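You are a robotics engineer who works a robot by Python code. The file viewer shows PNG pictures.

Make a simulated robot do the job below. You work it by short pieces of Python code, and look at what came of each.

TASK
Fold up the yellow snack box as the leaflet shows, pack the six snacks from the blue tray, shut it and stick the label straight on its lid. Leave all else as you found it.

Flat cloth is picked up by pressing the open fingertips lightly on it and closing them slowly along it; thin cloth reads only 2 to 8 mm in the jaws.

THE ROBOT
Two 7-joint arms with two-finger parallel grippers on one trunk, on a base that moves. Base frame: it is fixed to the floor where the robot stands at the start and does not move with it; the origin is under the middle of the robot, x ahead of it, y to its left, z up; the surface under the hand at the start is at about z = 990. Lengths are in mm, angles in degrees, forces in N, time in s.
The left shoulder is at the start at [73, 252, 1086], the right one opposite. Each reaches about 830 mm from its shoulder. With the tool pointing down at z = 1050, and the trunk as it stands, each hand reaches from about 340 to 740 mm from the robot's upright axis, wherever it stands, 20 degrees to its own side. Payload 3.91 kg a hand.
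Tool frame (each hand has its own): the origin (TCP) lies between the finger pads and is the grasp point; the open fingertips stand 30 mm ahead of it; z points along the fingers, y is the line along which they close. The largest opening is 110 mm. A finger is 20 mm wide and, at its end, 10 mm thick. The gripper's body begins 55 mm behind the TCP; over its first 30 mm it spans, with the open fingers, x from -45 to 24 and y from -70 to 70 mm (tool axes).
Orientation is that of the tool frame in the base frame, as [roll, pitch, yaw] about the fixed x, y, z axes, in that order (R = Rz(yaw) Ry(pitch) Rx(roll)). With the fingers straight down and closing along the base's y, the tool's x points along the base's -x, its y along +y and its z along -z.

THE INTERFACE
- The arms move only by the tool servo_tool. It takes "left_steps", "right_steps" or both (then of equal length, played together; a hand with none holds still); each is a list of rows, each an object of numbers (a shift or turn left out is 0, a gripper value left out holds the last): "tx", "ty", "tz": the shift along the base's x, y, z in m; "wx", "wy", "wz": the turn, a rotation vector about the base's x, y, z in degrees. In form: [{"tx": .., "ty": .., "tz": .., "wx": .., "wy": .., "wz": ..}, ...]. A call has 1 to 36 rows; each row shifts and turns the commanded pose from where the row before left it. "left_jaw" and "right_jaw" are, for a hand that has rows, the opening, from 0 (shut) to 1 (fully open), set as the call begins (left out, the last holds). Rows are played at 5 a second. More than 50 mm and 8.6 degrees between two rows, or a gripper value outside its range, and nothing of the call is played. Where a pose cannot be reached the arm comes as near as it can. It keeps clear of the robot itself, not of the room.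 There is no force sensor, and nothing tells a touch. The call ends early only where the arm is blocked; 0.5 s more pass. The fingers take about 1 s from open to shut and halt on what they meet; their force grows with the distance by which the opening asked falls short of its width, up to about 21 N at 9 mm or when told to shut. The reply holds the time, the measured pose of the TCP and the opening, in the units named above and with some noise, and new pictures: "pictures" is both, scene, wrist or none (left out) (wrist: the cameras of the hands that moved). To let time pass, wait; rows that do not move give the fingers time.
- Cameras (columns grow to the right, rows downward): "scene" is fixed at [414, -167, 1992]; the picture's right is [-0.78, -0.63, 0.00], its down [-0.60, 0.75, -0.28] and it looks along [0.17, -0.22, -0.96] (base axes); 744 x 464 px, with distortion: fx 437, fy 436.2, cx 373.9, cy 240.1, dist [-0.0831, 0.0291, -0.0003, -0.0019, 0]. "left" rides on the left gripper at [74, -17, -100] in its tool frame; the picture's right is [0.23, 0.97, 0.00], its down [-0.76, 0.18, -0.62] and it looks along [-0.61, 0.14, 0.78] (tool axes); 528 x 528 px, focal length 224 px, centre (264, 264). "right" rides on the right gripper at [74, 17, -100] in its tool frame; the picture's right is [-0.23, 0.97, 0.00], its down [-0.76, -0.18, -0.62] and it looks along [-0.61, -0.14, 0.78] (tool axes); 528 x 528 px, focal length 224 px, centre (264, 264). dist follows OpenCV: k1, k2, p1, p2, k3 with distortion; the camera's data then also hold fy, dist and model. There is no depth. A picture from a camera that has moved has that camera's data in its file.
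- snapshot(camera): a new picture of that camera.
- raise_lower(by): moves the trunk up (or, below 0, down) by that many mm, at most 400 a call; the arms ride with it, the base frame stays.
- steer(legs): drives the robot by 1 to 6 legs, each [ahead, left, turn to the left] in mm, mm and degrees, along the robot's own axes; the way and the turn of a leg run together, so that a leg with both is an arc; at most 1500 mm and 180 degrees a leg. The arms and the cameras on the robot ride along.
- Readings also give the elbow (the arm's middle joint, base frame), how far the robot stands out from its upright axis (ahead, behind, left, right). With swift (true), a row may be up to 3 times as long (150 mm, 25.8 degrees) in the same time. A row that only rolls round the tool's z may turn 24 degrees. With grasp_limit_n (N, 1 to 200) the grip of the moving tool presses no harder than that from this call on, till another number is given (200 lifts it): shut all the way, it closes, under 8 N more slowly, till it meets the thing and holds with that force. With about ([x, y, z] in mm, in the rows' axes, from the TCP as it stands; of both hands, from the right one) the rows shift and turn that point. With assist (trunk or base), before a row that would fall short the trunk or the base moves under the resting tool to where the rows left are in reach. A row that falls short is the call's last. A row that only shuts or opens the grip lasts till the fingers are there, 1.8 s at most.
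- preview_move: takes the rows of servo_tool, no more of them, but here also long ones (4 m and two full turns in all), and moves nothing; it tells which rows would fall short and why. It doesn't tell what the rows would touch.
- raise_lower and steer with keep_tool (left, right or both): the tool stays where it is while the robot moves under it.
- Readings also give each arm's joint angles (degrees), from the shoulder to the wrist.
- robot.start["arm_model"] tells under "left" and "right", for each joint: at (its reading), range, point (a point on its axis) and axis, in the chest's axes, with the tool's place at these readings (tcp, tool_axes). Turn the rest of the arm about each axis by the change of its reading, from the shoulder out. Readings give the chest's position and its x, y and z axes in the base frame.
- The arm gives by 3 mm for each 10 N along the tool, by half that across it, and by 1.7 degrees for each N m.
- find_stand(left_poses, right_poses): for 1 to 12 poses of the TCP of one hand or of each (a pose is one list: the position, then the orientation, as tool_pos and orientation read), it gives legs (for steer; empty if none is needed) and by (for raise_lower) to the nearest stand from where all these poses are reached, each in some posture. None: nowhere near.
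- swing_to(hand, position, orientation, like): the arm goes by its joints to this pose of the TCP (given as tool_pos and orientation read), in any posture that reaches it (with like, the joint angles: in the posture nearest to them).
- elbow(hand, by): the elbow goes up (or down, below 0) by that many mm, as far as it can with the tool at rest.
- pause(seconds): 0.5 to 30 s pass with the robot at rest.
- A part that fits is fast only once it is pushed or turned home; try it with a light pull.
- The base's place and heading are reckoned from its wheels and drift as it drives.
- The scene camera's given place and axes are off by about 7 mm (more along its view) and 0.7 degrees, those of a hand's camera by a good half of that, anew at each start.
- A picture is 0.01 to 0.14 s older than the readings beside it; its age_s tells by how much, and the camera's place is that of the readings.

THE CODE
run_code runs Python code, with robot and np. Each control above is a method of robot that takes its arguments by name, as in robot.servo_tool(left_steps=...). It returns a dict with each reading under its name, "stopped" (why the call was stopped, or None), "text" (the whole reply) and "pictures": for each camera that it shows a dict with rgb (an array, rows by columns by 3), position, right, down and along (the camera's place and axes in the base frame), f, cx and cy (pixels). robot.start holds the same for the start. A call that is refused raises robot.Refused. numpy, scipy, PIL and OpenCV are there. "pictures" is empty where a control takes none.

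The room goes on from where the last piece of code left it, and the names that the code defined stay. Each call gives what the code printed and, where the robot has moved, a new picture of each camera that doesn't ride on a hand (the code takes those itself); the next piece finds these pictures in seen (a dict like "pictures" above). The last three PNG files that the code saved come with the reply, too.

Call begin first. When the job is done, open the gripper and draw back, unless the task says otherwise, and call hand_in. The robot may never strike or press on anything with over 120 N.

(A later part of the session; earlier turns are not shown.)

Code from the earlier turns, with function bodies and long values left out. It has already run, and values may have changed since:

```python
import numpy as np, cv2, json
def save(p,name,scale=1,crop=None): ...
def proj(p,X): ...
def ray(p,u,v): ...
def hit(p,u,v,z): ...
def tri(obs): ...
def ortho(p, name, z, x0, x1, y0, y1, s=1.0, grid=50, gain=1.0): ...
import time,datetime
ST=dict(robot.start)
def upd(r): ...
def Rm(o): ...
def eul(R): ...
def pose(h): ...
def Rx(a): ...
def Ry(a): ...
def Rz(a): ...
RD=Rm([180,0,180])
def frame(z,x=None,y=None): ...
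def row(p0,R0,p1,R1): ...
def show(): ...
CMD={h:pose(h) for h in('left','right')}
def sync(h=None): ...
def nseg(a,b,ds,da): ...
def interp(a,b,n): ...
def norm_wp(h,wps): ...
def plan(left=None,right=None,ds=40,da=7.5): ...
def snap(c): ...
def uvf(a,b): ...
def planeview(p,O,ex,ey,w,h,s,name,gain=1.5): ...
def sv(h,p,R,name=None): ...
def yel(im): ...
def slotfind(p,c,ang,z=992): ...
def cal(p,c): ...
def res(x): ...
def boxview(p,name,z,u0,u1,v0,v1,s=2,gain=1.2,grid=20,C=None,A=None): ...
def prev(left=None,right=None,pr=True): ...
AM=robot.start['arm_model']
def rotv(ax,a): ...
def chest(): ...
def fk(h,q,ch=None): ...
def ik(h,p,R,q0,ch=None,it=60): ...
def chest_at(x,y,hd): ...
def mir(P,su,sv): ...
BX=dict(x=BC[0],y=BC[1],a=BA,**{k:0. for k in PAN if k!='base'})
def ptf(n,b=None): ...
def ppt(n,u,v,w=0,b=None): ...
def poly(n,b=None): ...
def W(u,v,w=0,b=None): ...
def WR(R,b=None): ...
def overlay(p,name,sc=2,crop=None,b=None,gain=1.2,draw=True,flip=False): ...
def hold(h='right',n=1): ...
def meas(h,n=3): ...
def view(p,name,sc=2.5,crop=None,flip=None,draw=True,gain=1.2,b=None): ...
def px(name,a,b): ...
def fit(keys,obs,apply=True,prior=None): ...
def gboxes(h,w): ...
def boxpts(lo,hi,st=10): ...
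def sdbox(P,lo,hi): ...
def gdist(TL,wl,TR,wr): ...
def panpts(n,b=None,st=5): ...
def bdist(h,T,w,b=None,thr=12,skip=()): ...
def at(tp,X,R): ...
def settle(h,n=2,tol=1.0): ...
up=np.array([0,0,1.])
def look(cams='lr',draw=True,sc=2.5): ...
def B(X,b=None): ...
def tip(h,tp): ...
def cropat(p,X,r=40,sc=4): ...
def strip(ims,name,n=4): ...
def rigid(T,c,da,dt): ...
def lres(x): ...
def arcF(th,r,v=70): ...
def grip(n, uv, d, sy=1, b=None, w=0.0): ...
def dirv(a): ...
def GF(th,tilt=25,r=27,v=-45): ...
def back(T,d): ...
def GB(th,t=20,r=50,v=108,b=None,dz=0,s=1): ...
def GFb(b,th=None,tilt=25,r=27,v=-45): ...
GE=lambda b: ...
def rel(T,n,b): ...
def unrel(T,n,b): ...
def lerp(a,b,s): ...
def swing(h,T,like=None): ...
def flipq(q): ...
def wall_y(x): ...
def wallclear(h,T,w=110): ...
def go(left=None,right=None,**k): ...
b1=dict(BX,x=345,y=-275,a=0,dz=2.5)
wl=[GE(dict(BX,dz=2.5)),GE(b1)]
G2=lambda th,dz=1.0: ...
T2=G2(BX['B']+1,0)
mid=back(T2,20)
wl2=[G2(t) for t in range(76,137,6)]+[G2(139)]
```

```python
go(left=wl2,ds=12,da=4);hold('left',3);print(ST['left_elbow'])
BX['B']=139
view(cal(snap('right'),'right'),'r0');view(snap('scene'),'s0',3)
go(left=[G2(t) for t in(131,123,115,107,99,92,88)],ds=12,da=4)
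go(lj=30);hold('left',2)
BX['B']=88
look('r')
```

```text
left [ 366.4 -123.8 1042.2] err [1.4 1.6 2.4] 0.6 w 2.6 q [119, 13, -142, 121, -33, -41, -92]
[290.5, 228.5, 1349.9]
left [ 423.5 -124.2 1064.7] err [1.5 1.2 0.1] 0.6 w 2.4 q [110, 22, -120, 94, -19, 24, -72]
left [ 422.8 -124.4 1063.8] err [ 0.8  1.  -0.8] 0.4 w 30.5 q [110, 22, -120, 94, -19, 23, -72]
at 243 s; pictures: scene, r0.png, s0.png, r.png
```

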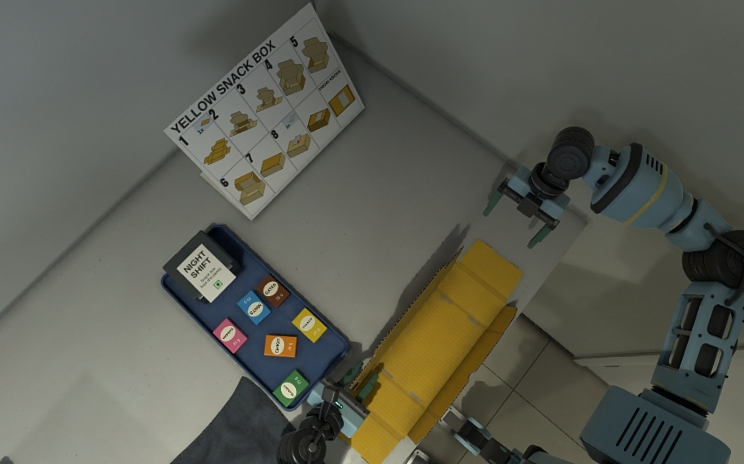

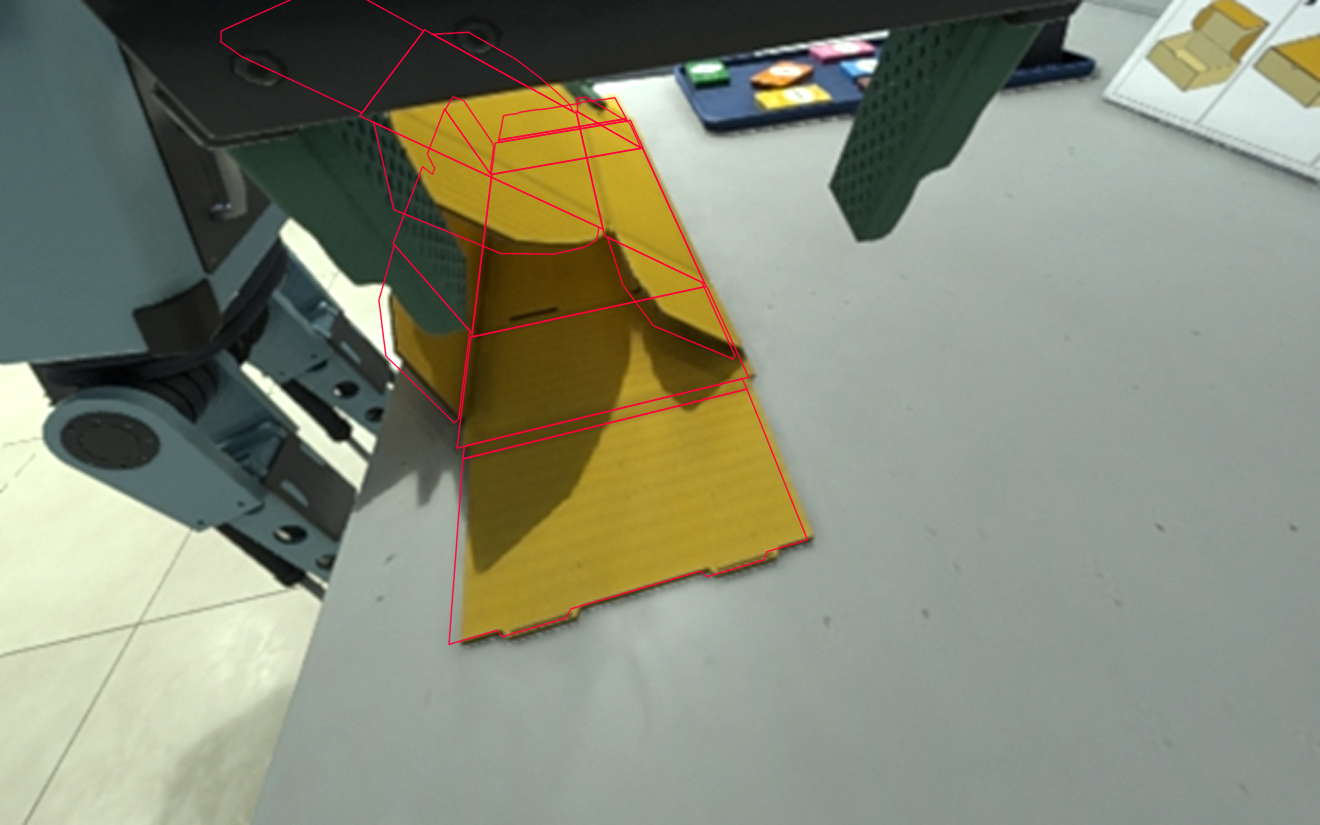

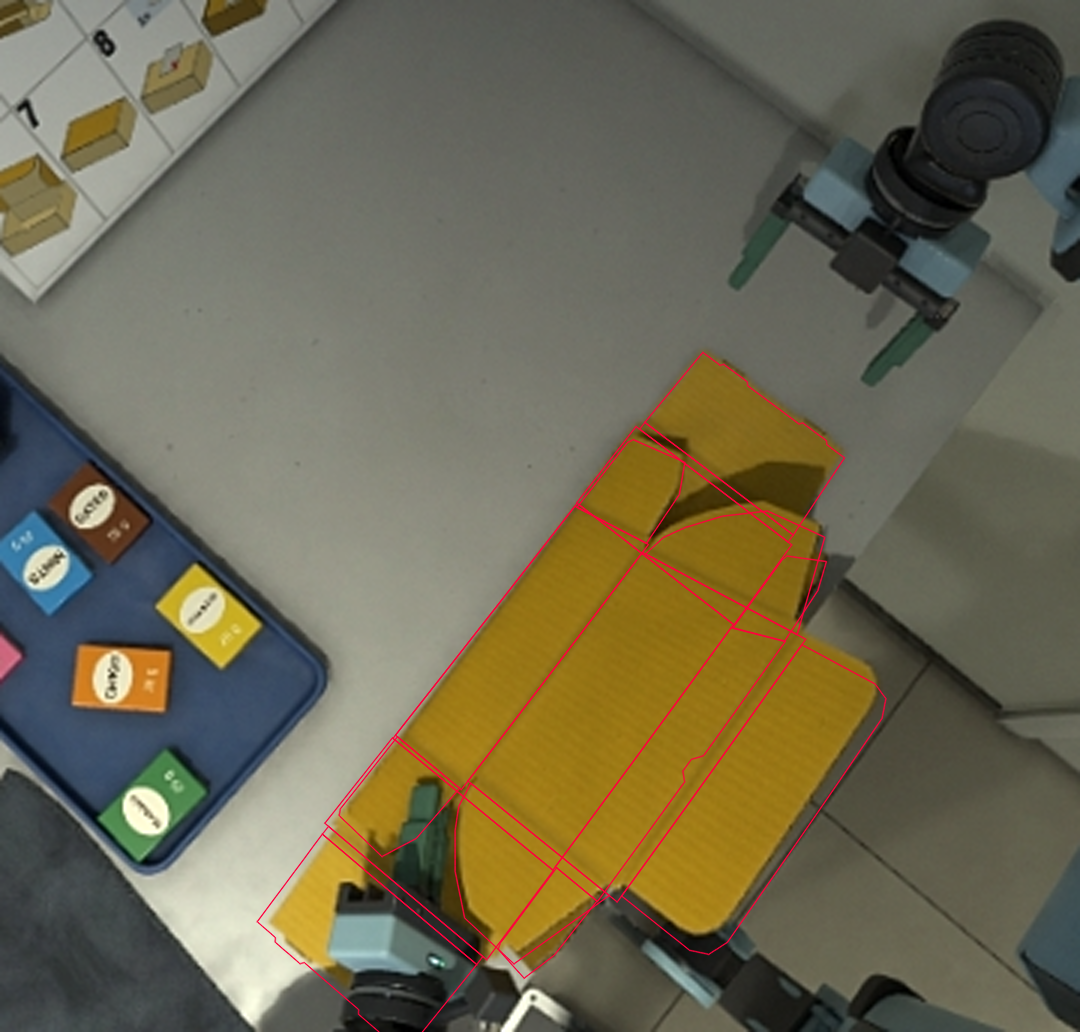

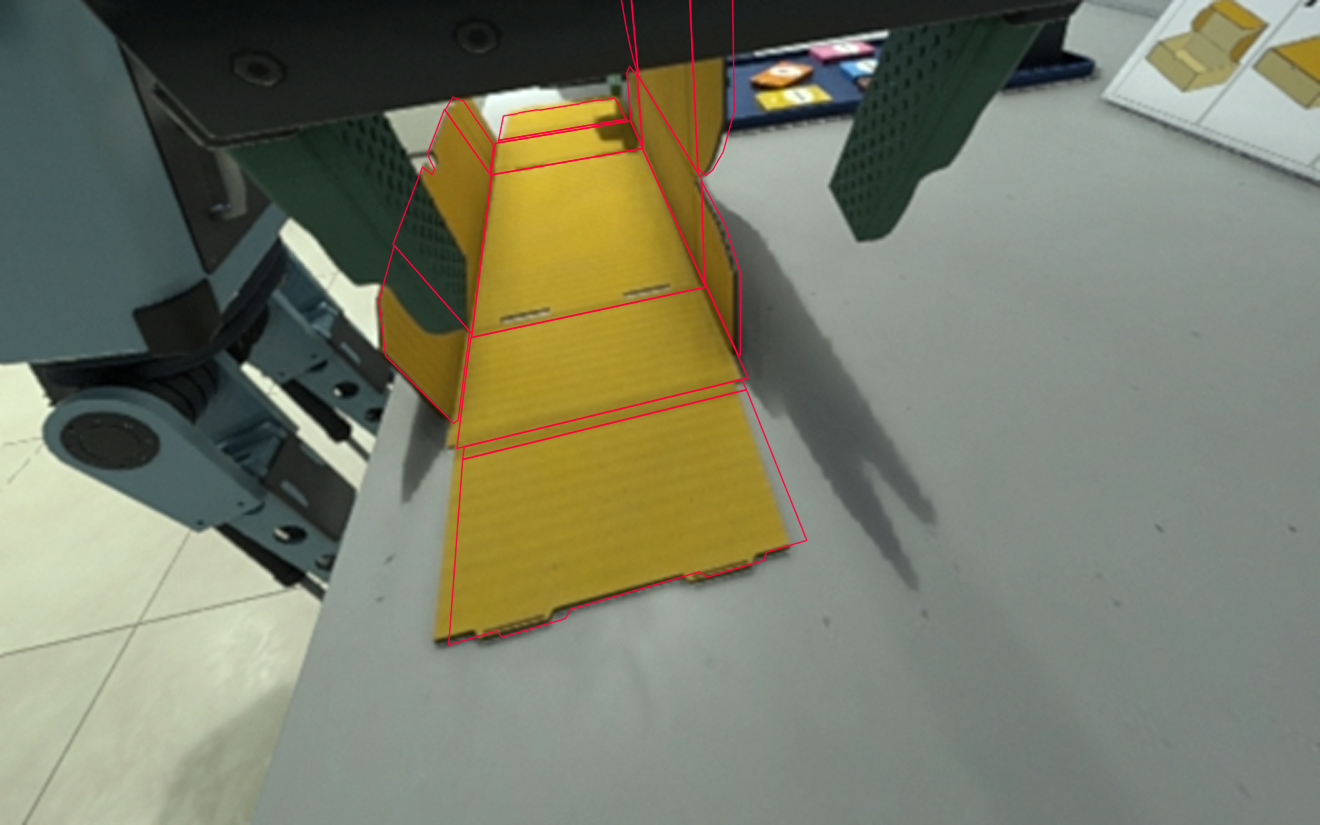

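```python
fit(['x','y','a','B','F'],[('r','base',(39.5,-107,1),(647,291)),('r','base',(-39.5,-107,1),(525,316)),('r','Ir',(69,-274,1),(790,546)),('r','Ir',(-69,-274,1),(435,640)),('r','eBr',(134,-180,0),(735,270)),('r','eBr',(151,-110,0),(697,181)),('r','eFr',(-134,-180,0),(381,301)),('r','eFl',(-134,180,0),(453,97))])
def GF2(th,t=45,r=38,v=-112,dz=0): return grip('F',(-74.5-r,v),dirv(t),-1,dict(BX,F=th,dz=dz))
for th in(71,100,125,137): print(th,bdist('right',GF2(th),3,dict(BX,F=th),thr=25),wallclear('right',GF2(th)))
go(left=[back(CMD['left'],70),([330,60,1170],WR(Rx(-45)@Rz(90)@RD))],ds=25)
wr=[back(GF2(71),80),GF2(71)]
prev(right=wr+[GF2(t) for t in(90,110,125,137)]);show()
```

```text
{'x': 343.0, 'y': -273.4, 'a': -0.7, 'B': 86.8, 'F': 73.0} res [0.6, 0.1, 0.8, 0.1, -1.2, 2.4, 0.6, 0.3, 0.2, -1.9, -0.3, -0.0, -0.1, -20.2, -4.9, -0.6]
71 [(0, 'F+', 'eFr'), (0, 'F-', 'eFr'), (0, 'f+', 'eFr'), (0, 'f-', 'F'), (0, 'f-', 'eFr'), (1, 'f+', 'F'), (15, 'F+', 'F'), (15, 'F-', 'F'), (23, 'body', 'eFr')] 144.3866580557351
100 [(0, 'F+', 'eFr'), (0, 'F-', 'eFr'), (0, 'f+', 'F'), (0, 'f+', 'eFr'), (0, 'f-', 'F'), (0, 'f-', 'eFr'), (15, 'F+', 'F'), (15, 'F-', 'F'), (23, 'body', 'eFr')] 146.70559515317404
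125 [(0, 'F+', 'eFr'), (0, 'F-', 'eFr'), (0, 'f+', 'F'), (0, 'f+', 'eFr'), (0, 'f-', 'F'), (0, 'f-', 'eFr'), (15, 'F+', 'F'), (15, 'F-', 'F'), (18, 'f-', 'Or'), (19, 'f-', 'base'), (20, 'f-', 'table'), (23, 'body', 'eFr')] 148.82458613077029
137 [(0, 'F+', 'eFr'), (0, 'f+', 'F'), (0, 'f+', 'eFr'), (1, 'F-', 'eFr'), (1, 'f-', 'F'), (1, 'f-', 'eFr'), (2, 'body', 'eBr'), (12, 'f-', 'Or'), (13, 'body', 'Or'), (13, 'body', 'Sr'), (13, 'f-', 'base'), (14, 'f-', 'table'), (15, 'F+', 'F'), (15, 'F-', 'F'), (15, 'body', 'table'), (16, 'body', 'Ir'), (21, 'f+', 'Or'), (22, 'f+', 'base'), (23, 'F-', 'Or'), (23, 'body', 'eFr'), (23, 'f+', 'table')] 149.75571618407594
left [ 330.7   60.9 1169.1] err [ 0.7  0.9 -0.9] 0.4 w 30.5 q [138, 55, -130, 122, -37, 41, -54]
every row is in reach
left [330.7, 60.9, 1169.1] [179.6, -44.8, -90.5] w 30.5 q [138.1, 54.8, -130.1, 122.4, -36.9, 40.8, -54.5] elb [149.6, 429.8, 1379.8]
right [370.6, -561.8, 1167.9] [-179.9, 25.1, -89.9] w 100.2 q [-33.0, 104.9, 43.2, 86.6, 125.9, -89.0, -82.8] elb [60.5, -650.0, 1323.4]
base [-27.5, -81.8, 0.0] out [464.0, 280.0, 588.0, 650.0] chest [-43.7, -80.8, 1261.0] trunk [-510.0, 4.0] clock 245.3
at 245 s; pictures: scene
```

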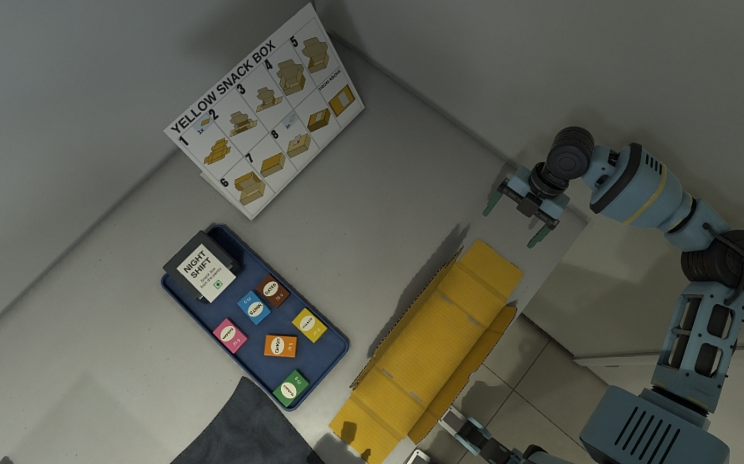

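```python
GF3=lambda th,dz=0: GF2(th,45,33,-120,dz)
print(bdist('right',GF3(136),3,dict(BX,F=136)))
go(right=[back(GF3(73),80)],rj=24,ds=25);settle('right',1)
go(right=[GF3(73)],ds=15);go(rj=0);hold('right',3)
go(right=[GF3(t,1) for t in range(79,125,6)]+[GF3(126,1)],ds=15,da=4);hold('right',2)
go(right=[GF3(t,1) for t in(118,110,102,94,87)],ds=15,da=4)
go(rj=40);hold('right',2);BX['F']=87
look('r')
```

```text
[(0, 'F+', 'eFr'), (0, 'f+', 'eFr'), (0, 'f-', 'eFr'), (1, 'F-', 'eFr'), (3, 'f+', 'F'), (3, 'f-', 'F'), (9, 'f-', 'Or'), (10, 'body', 'eBr'), (11, 'body', 'Ir'), (11, 'body', 'Sr'), (11, 'f-', 'table')]
right [ 234.2 -470.7 1097.4] err [ 0.4 -0.8  0.1] 0.2 w 24.3 q [-28, 59, 49, 125, 115, -86, -80]
right settled err [ 0.14 -0.84 -0.44] 0.15
right [ 249.5 -413.6 1042.4] err [-1.5 -0.1 -0.8] 0.1 w 24.3 q [-27, 62, 34, 130, 107, -70, -78]
right [ 249.6 -413.6 1042.6] err [-1.4 -0.1 -0.6] 0.3 w 2.7 q [-27, 62, 34, 130, 107, -70, -78]
right [ 298.  -413.1 1035.5] err [-0.7  1.  -0.8] 0.4 w 2.5 q [-51, 119, 24, 97, 161, -74, -80]
right [ 262.7 -414.8 1045.8] err [-1.3 -1.2 -0.7] 0.3 w 2.5 q [-28, 78, 30, 124, 118, -67, -72]
right [ 262.3 -414.6 1045.1] err [-1.7 -1.  -1.4] 0.3 w 40.6 q [-28, 78, 29, 123, 119, -67, -73]
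at 259 s; pictures: scene, r.png
```

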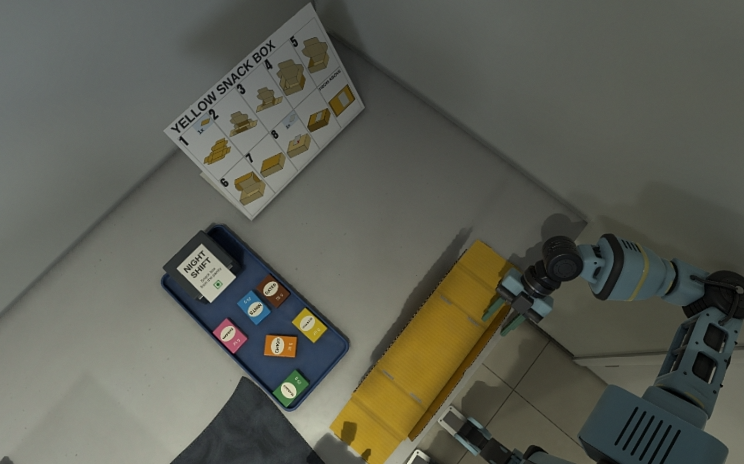

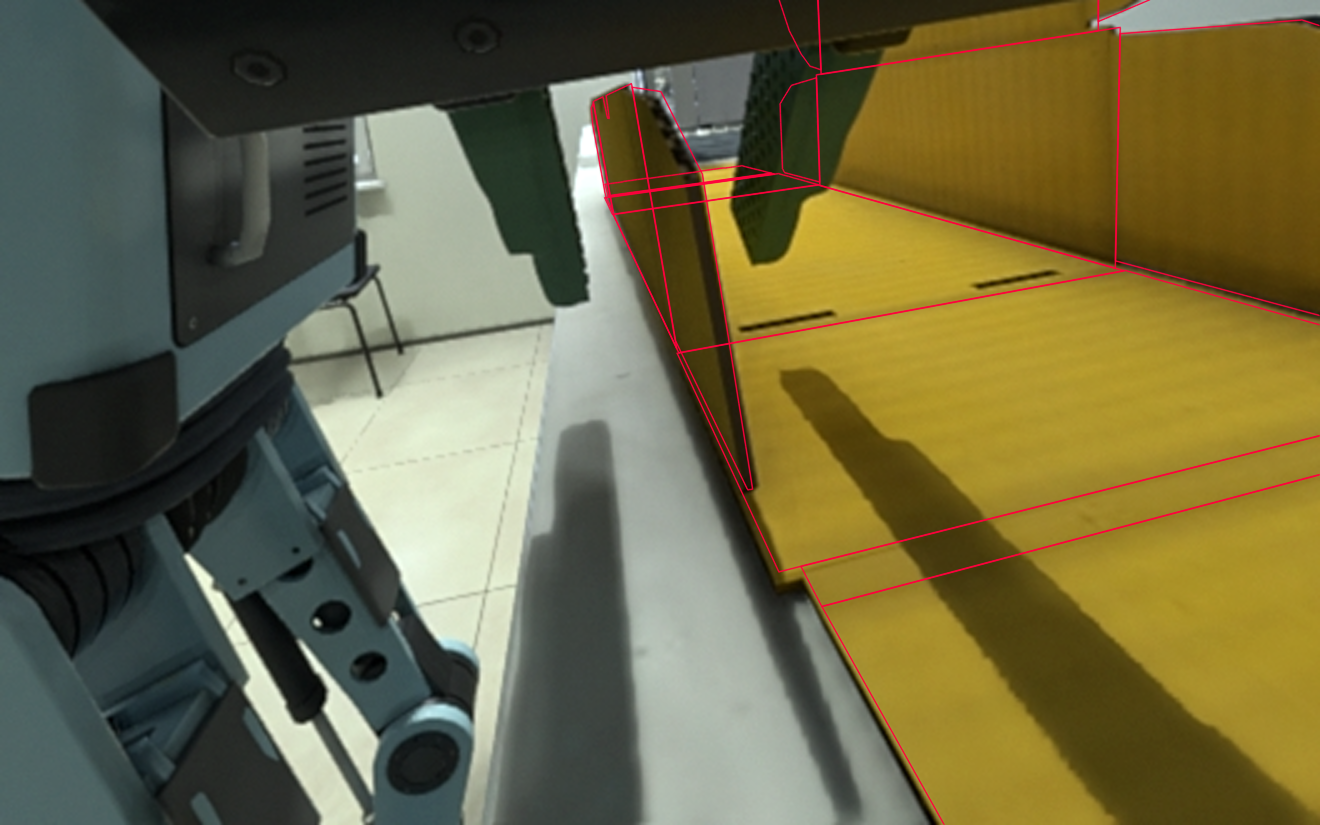

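```python
BX['F']=86
def GEar(n,ang,t=45,r=33,d=46,camtop=False,b=None):
    b=dict(BX if b is None else b);b[n]=ang
    su=1 if n[1]=='B' else -1;s=1 if n[2]=='l' else -1
    dd=np.array([-su*np.sin(np.radians(t)),-s*np.cos(np.radians(t))])
    T=grip(n,(su*(74.5+r),s*(110+d)),dd,1,b)
    if (T[1][2,0]>0)!=camtop: T=grip(n,(su*(74.5+r),s*(110+d)),dd,-1,b)
    return T
RLh=WR(Rx(-25)@Rz(90)@RD);TLh=at((-10,0,30),W(0,235,2),RLh);print(bdist('left',TLh,80))
for a in(0,30,60,90,115,140):
    T=GEar('eBr',a);print(a,[x for x in bdist('right',T,3,dict(BX,eBr=a),thr=15) if x[2]!='eBr'],gdist(TLh,80,T,3))
wr=[back(CMD['right'],70),back(GEar('eBr',0),60),GEar('eBr',0)]
prev(right=wr+[GEar('eBr',a) for a in range(15,141,15)]+[GEar('eBr',140)],left=[(TLh[0]+up*40,RLh),TLh])
```

```text
[(1, 'f+', 'Il'), (1, 'f-', 'Il'), (2, 'f+', 'table'), (2, 'f-', 'table')]
0 [] (358.7, 'cam', 'f+')
30 [] (343.9, 'cam', 'body')
60 [] (293.4, 'cam', 'body')
90 [] (242.3, 'cam', 'body')
115 [(0, 'cam', 'F')] (187.7, 'cam', 'body')
140 [(9, 'body', 'lid'), (11, 'cam', 'F')] (89.3, 'cam', 'j6')
every row is in reach
at 259 s; pictures: scene
```

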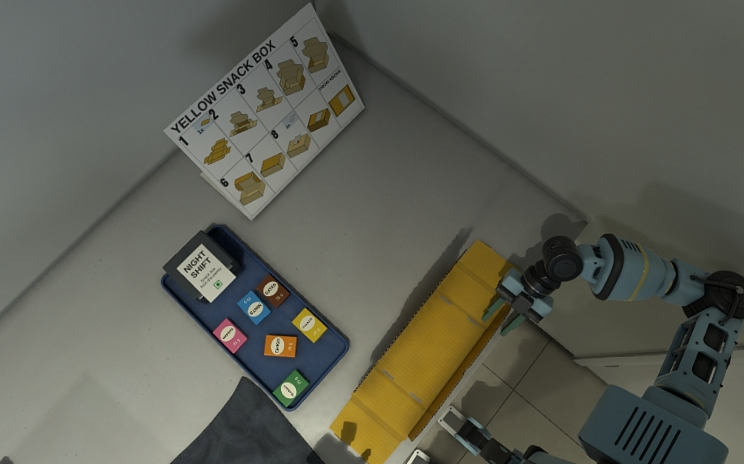

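```python
def clr(h,T,w,b,skip): 
    x=[x for x in bdist(h,T,w,b,thr=40,skip=skip)];return x[0] if x else (40,)
for t,r,d,ct in((52,36,48,False),(55,36,52,False),(50,42,48,False),(55,32,50,False),(35,50,25,True),(38,48,35,True)):
    print(t,r,d,ct,[clr('right',GEar('eBr',a,t,r,d,ct),3,dict(BX,eBr=a),('eBr',)) for a in(0,15,100,115,125,133,141)])
```

```text
52 36 48 False [(8, 'box', 'Dr'), (9, 'box', 'Dr'), (26, 'cam', 'F'), (10, 'cam', 'F'), (4, 'cam', 'F'), (9, 'cam', 'F'), (2, 'body', 'lid')]
55 36 52 False [(6, 'box', 'Dr'), (8, 'box', 'Dr'), (32, 'f+', 'base'), (17, 'cam', 'F'), (12, 'cam', 'F'), (14, 'body', 'lid'), (1, 'body', 'lid')]
50 42 48 False [(8, 'box', 'Dr'), (9, 'box', 'Dr'), (28, 'cam', 'F'), (12, 'cam', 'F'), (4, 'cam', 'F'), (8, 'cam', 'F'), (3, 'body', 'lid')]
55 32 50 False [(7, 'box', 'Dr'), (8, 'box', 'Dr'), (28, 'cam', 'F'), (13, 'cam', 'F'), (8, 'cam', 'F'), (12, 'cam', 'F'), (1, 'body', 'lid')]
35 50 25 True [(14, 'cam', 'Dr'), (15, 'cam', 'Dr'), (13, 'box', 'F'), (12, 'f-', 'B'), (8, 'f-', 'B'), (6, 'f-', 'B'), (3, 'f-', 'B')]
38 48 35 True [(16, 'cam', 'Dr'), (17, 'cam', 'Dr'), (12, 'box', 'F'), (15, 'box', 'F'), (16, 'f-', 'B'), (12, 'f-', 'B'), (8, 'f-', 'B')]
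at 259 s; pictures: none, as the robot has not moved
```

```python
rng=np.random.default_rng(0)
def qcost(h,q):
    rg=np.array(AM[h]['range']);m=np.minimum(q-rg[:,0],rg[:,1]-q).min()
    P=fk(h,q)[2];e=P[3];pen=0
    if e[0]>100: pen+=max(0,1140-e[2])/3
    return m-pen
def follow(h,Ts,q):
    Q=[]
    for T in Ts:
        q,e=ik(h,T[0],T[1],q,it=25)
        if e>2: return None
        Q.append(q)
    return np.array(Q)
def dense(Ts,ds=40,da=10):
    out=[Ts[0]]
    for a,b in zip(Ts[:-1],Ts[1:]): out+=interp(a,b,nseg(a,b,ds,da))
    return out
def postures(h,Ts,n=30,top=4):
    Ts=dense(Ts);rg=np.array(AM[h]['range']);out=[];q0=np.array(ST[h+'_joint angles'])
    for i in range(n):
        s=q0.copy()
        if i>0:
            s[4:]=rng.uniform(rg[4:,0],rg[4:,1])*0.8;s[:4]+=rng.normal(0,15,4)
        q,e=ik(h,Ts[0][0],Ts[0][1],np.clip(s,rg[:,0],rg[:,1]),it=80)
        if e>1: continue
        Q=follow(h,Ts,q)
        if Q is None: continue
        out.append((min(qcost(h,q) for q in Q),Q))
    out.sort(key=lambda x:-x[0]);seen_=[];res=[]
    for c,Q in out:
        key=(np.sign(Q[0][5]),round(Q[0][6]/90))
        if key in seen_: continue
        seen_.append(key);res.append(Q);print(round(c),np.round(Q[0]).astype(int),np.round(Q[-1]).astype(int),'elb',np.round(fk(h,Q[0])[2][3]),np.round(fk(h,Q[-1])[2][3]))
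    return res
GEb=lambda n,a: GEar(n,a,38,48,35,True)
t0=time.time();Qs=postures('right',[GEb('eBr',a) for a in range(0,141,10)]);print(time.time()-t0)
```

```text
1.3182156085968018
at 259 s; pictures: none, as the robot has not moved
```

```python
GEb=lambda n,a: GEar(n,a,54,36,52,False)
T0=GEb('eBr',0)
pre=(T0[0]+Rz(BX['a'])@np.array([0,-45.,5]),T0[1])
print(bdist('right',pre,30,thr=25),bdist('right',T0,30,thr=25))
wr=[back(CMD['right'],60),(pre[0]+[0,-40,40],pre[1]),pre]
wl=[(TLh[0]+up*40,RLh),(TLh[0]+up*10,RLh),(TLh[0]-up*4,RLh)]
if prev(right=wr+[T0]+[GEb('eBr',a) for a in range(15,141,15)]+[GEb('eBr',140)],left=wl):
    go(right=wr,left=wl[:2],rj=30,lj=80,ds=25)
    go(left=wl[2:],ds=10);settle('right',1)
    look('rl')
```

```text
[(23, 'f+', 'eBr'), (23, 'f-', 'eBr')] [(8, 'box', 'Dr'), (14, 'F+', 'eBr'), (14, 'F-', 'eBr'), (14, 'f+', 'eBr'), (14, 'f-', 'eBr'), (22, 'body', 'Dr')]
every row is in reach
left [ 346.5  -33.2 1032.3] err [ 0.7  1.6 -1.5] 0.5 w 80.1 q [124, 24, -131, 115, -67, 31, -21]
right [ 418.5 -498.3 1057.4] err [0.3 0.6 0.8] 0.1 w 30.6 q [-50, 120, 31, 80, 152, -68, -98]
left [ 345.6  -34.6 1024.6] err [-0.2  0.2  4.8] 0.1 w 79.5 q [121, 26, -129, 114, -71, 32, -19]
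right settled err [1.05 0.91 0.32] 0.07
at 265 s; pictures: scene, r.png, l.png
```

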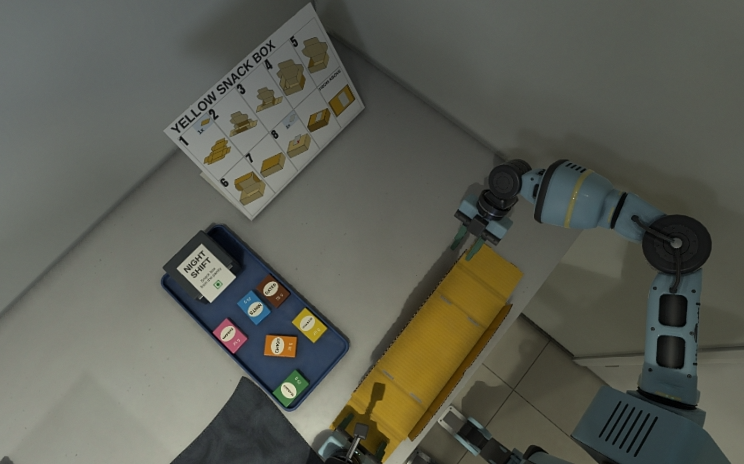

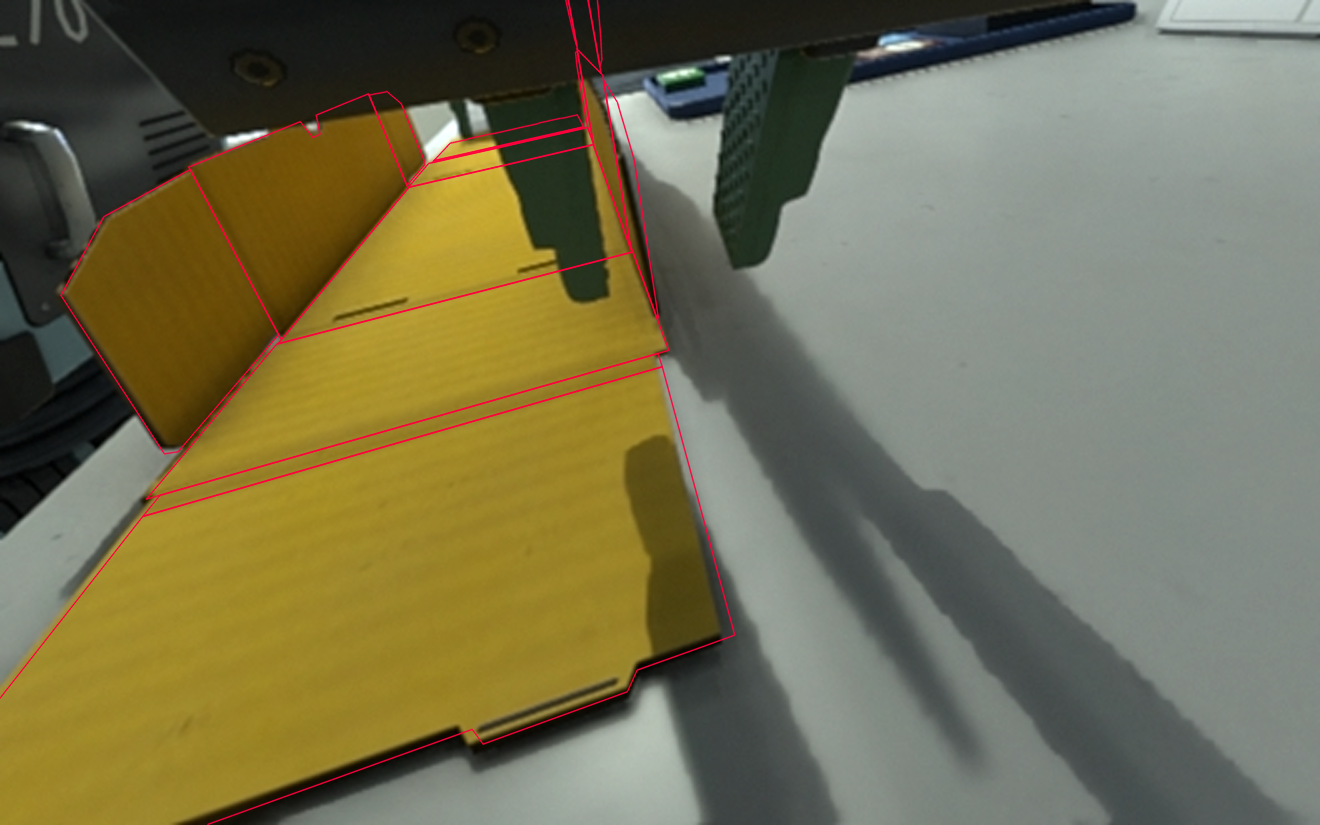

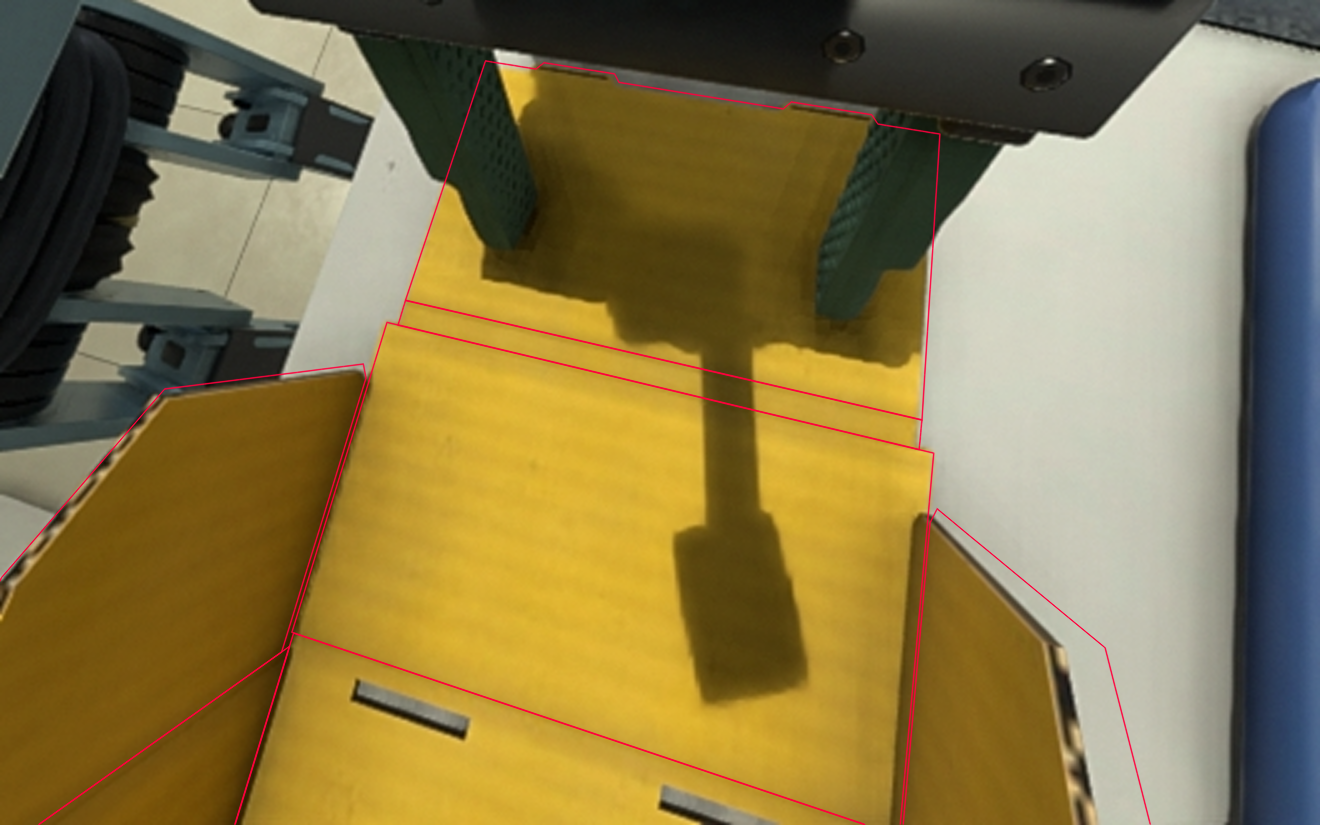

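```python
fit(['x','y','a','B','F'],[('r','base',(-39.5,-107,1),(371,309)),('r','Ir',(69,-274,1),(720,634)),('r','eBr',(134,-180,0),(619,162)),('r','eFr',(-134,-180,0),(65,291)),('l','eFl',(-134,180,0),(160,398)),('l','eBl',(134,180,0),(1056,647)),('l','base',(-39.5,107,1),(411,709))])
Bm=BX['B']
T0=GEb('eBr',0)
go(right=[T0],ds=12);go(rj=0);hold('right',3);print(ST['right_width'])
BX['B']=88
go(right=[GEb('eBr',a) for a in range(0,71,7)],ds=15,da=7)
BX['eBr']=70;look('rs')
```

```text
{'x': 342.5, 'y': -274.4, 'a': -0.5, 'B': 91.7, 'F': 87.6} res [1.1, -1.5, -6.8, -0.3, 0.5, -0.6, 0.6, -1.7, -1.4, 0.5, -0.6, 2.4, 2.8, -0.5]
right [ 414.4 -453.5 1050.5] err [ 0.8  1.2 -1.1] 0.4 w 30.6 q [-48, 119, 32, 90, 148, -58, -95]
right [ 413.5 -453.3 1052.4] err [-0.1  1.4  0.8] 0.3 w 2.6 q [-48, 119, 32, 90, 148, -58, -94]
2.4
right [ 353.1 -409.5 1051.3] err [ 0.6 -1.2 -2.6] 0.9 w 2.5 q [-19, 147, -11, 135, 163, 15, -33]
at 270 s; pictures: scene, r.png, s.png
```

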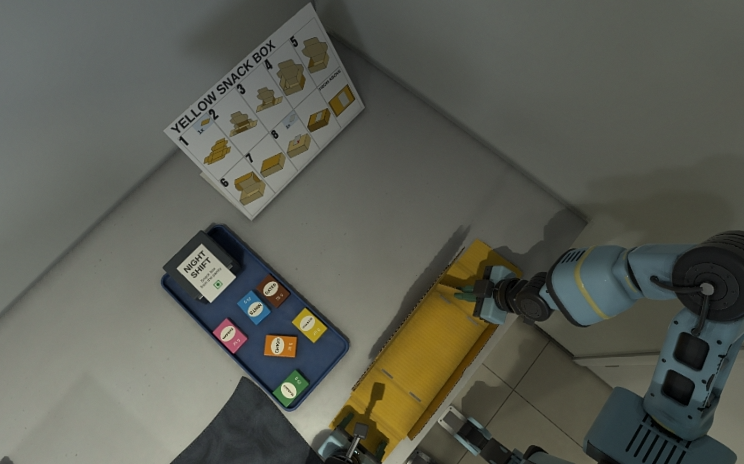

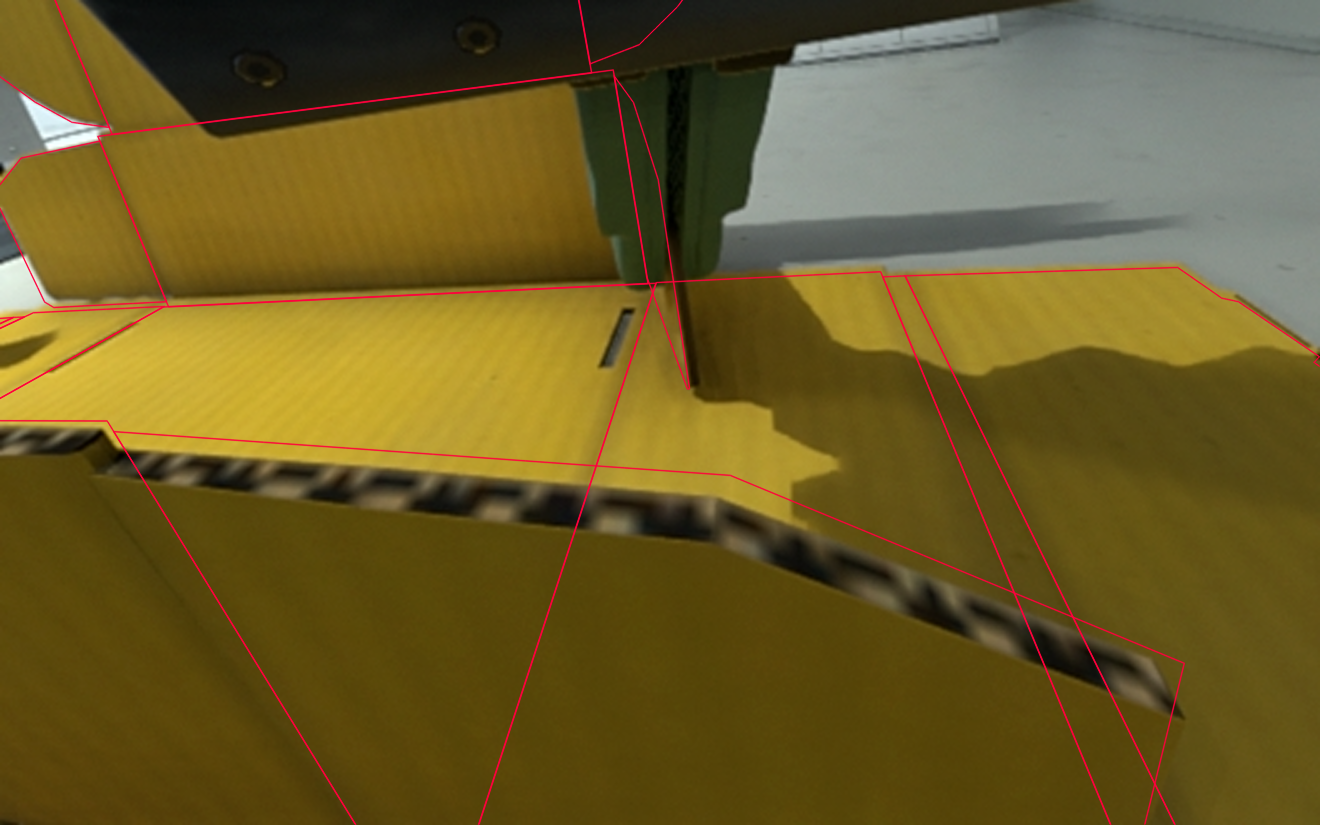

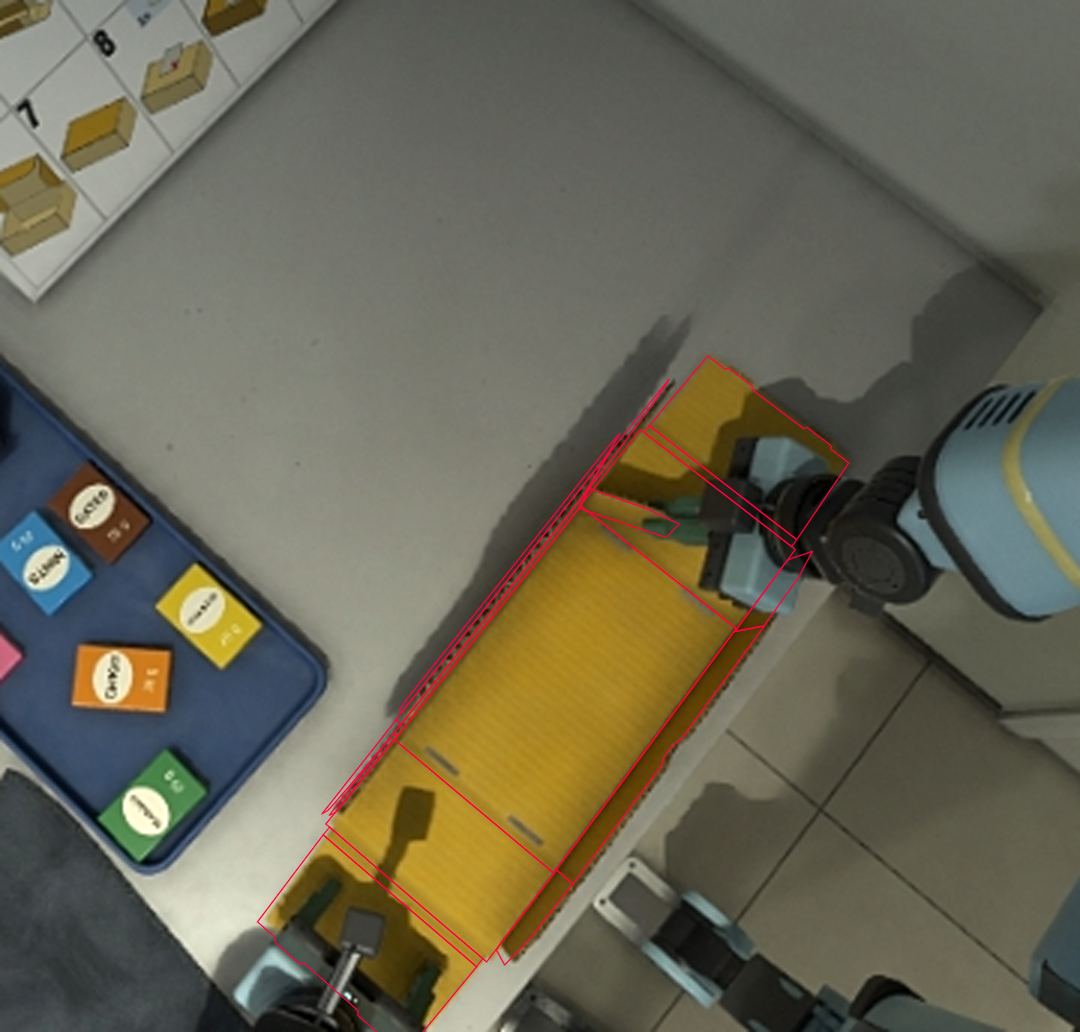

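```python
wr=[GEb('eBr',a) for a in list(range(75,136,5))+[138]]
wr2=[GEb('eBr',a) for a in range(133,87,-5)]
if prev(right=wr+wr2):
    go(right=wr,ds=15,da=7);hold('right',2)
    BX['eBr']=138;view(snap('scene'),'s0',3)
    go(right=wr2,ds=15,da=7)
    go(rj=40);hold('right',2);BX['eBr']=88
    look('r')
```

```text
right hand would fall short: row 1, 2, 3, 4, 5, 6, 7, 8, 9, 10, 11, 12, 13, 14 (row 1: joint 2, 5 at its end (1 is at the shoulder); short by 8.0 mm and 5.0 degrees; another posture of the arm reaches the last pose; with assist the robot looks for a place from which the rows are in reach)
at 270 s; pictures: scene
```

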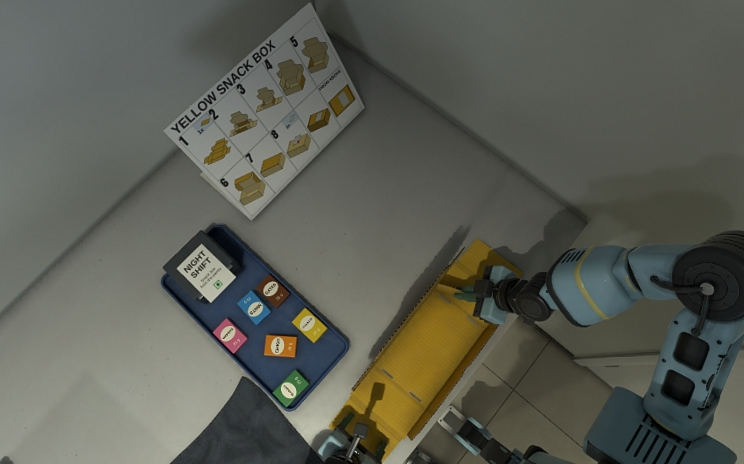

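```python
show()
r=upd(robot.elbow(hand='right',by=-150));print(r['stopped']);show()
prev(right=wr+wr2)
```

```text
left [347.0, -34.0, 1024.5] [180.0, -25.2, -90.8] w 80.0 q [121.9, 26.0, -128.5, 115.1, -71.4, 32.6, -18.4] elb [273.5, 294.5, 1360.4]
right [353.1, -409.5, 1051.3] [178.9, 34.9, -160.7] w 2.5 q [-19.4, 147.0, -10.8, 135.0, 162.7, 14.9, -33.4] elb [135.6, -519.5, 1485.5]
base [-27.6, -81.7, 0.0] out [433.0, 280.0, 451.0, 512.0] chest [-41.7, -81.6, 1257.0] trunk [-510.0, 4.0] clock 270.1
None
left [347.0, -34.0, 1024.5] [180.0, -25.2, -90.8] w 80.0 q [121.9, 26.0, -128.5, 115.1, -71.4, 32.5, -18.4] elb [273.5, 294.5, 1360.4]
right [353.1, -409.5, 1051.3] [178.8, 34.9, -160.7] w 2.5 q [-19.4, 147.0, -10.7, 135.0, 162.7, 14.8, -33.3] elb [135.6, -519.5, 1485.5]
base [-27.6, -81.7, 0.0] out [433.0, 280.0, 451.0, 512.0] chest [-41.7, -81.5, 1257.0] trunk [-510.0, 4.0] clock 270.6
right hand would fall short: row 1, 2, 3, 4, 5, 6, 7, 8, 9, 10, 11, 12, 13, 14 (row 1: joint 2, 5 at its end (1 is at the shoulder); short by 8.0 mm and 5.0 degrees; another posture of the arm reaches the last pose; with assist the robot looks for a place from which the rows are in reach)
at 271 s; pictures: scene
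```

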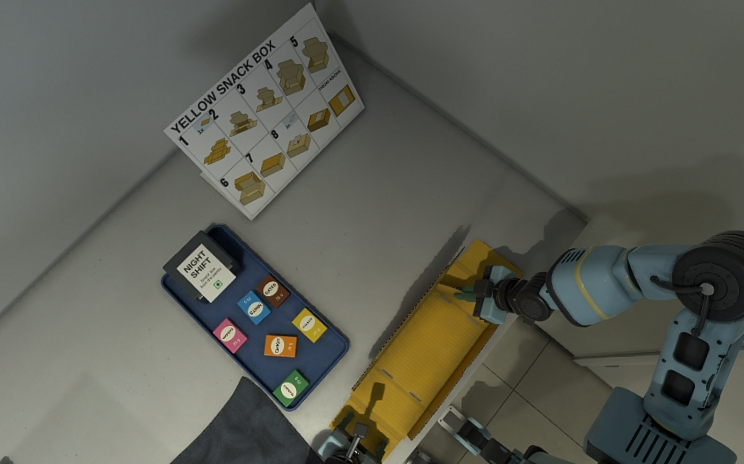

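```python
go(right=[GEb('eBr',a) for a in(63,56,49,42)],ds=15,da=7)
r=upd(robot.elbow(hand='right',by=-200));print(r['stopped']);show()
wr=[GEb('eBr',a) for a in list(range(48,136,6))+[138]]
prev(right=wr+wr2)
Qs=postures('right',[GEb('eBr',a) for a in range(42,141,7)])
```

```text
right [ 373.  -436.3 1051.6] err [ 1.9  0.1 -1.7] 0.5 w 2.5 q [-19, 121, -1, 118, 135, -21, -42]
None
left [347.2, -33.6, 1024.5] [180.0, -24.9, -91.1] w 80.1 q [123.5, 26.3, -128.3, 116.0, -71.6, 32.9, -18.0] elb [273.4, 298.5, 1356.9]
right [371.8, -437.8, 1051.1] [178.4, 34.5, -133.5] w 2.5 q [-48.7, 94.5, 49.0, 120.2, 98.8, -47.7, -18.1] elb [35.8, -664.2, 1262.7]
base [-27.6, -81.7, -0.1] out [436.0, 280.0, 453.0, 651.0] chest [-37.2, -80.0, 1254.3] trunk [-510.0, 4.0] clock 274.3
every row is in reach
2 [-22  98  20 120 103 -43 -20] [-54 144  52 127  71 -87 140] elb [  37. -660. 1284.] [ 245. -508. 1359.]
0 [ -17  137  -12  120 -164  -16  -97] [ -50  147   47  127 -107   82  -39] elb [ 116. -563. 1452.] [ 245. -495. 1380.]
at 274 s; pictures: scene
```

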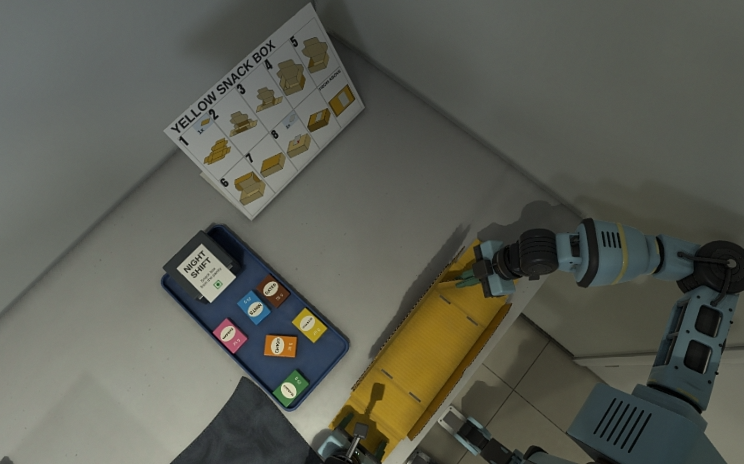

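```python
go(right=wr,ds=15,da=7);hold('right',2)
BX['eBr']=138;view(snap('scene'),'s0',3)
go(right=wr2,ds=15,da=7)
go(rj=40);hold('right',2);BX['eBr']=88
look('r')
```

```text
right [ 374.4 -333.6 1051.5] err [ 2.4 -0.7 -1.8] 0.6 w 2.4 q [-57, 143, 53, 127, 69, -87, 138]
right [ 350.8 -386.7 1052.5] err [ 2.2  0.2 -1.6] 0.1 w 2.3 q [-40, 110, 36, 141, 50, -59, 80]
right [ 351.  -386.6 1052.2] err [ 2.4  0.3 -1.9] 0.2 w 40.4 q [-40, 110, 36, 141, 50, -59, 80]
at 282 s; pictures: scene, s0.png, r.png
```

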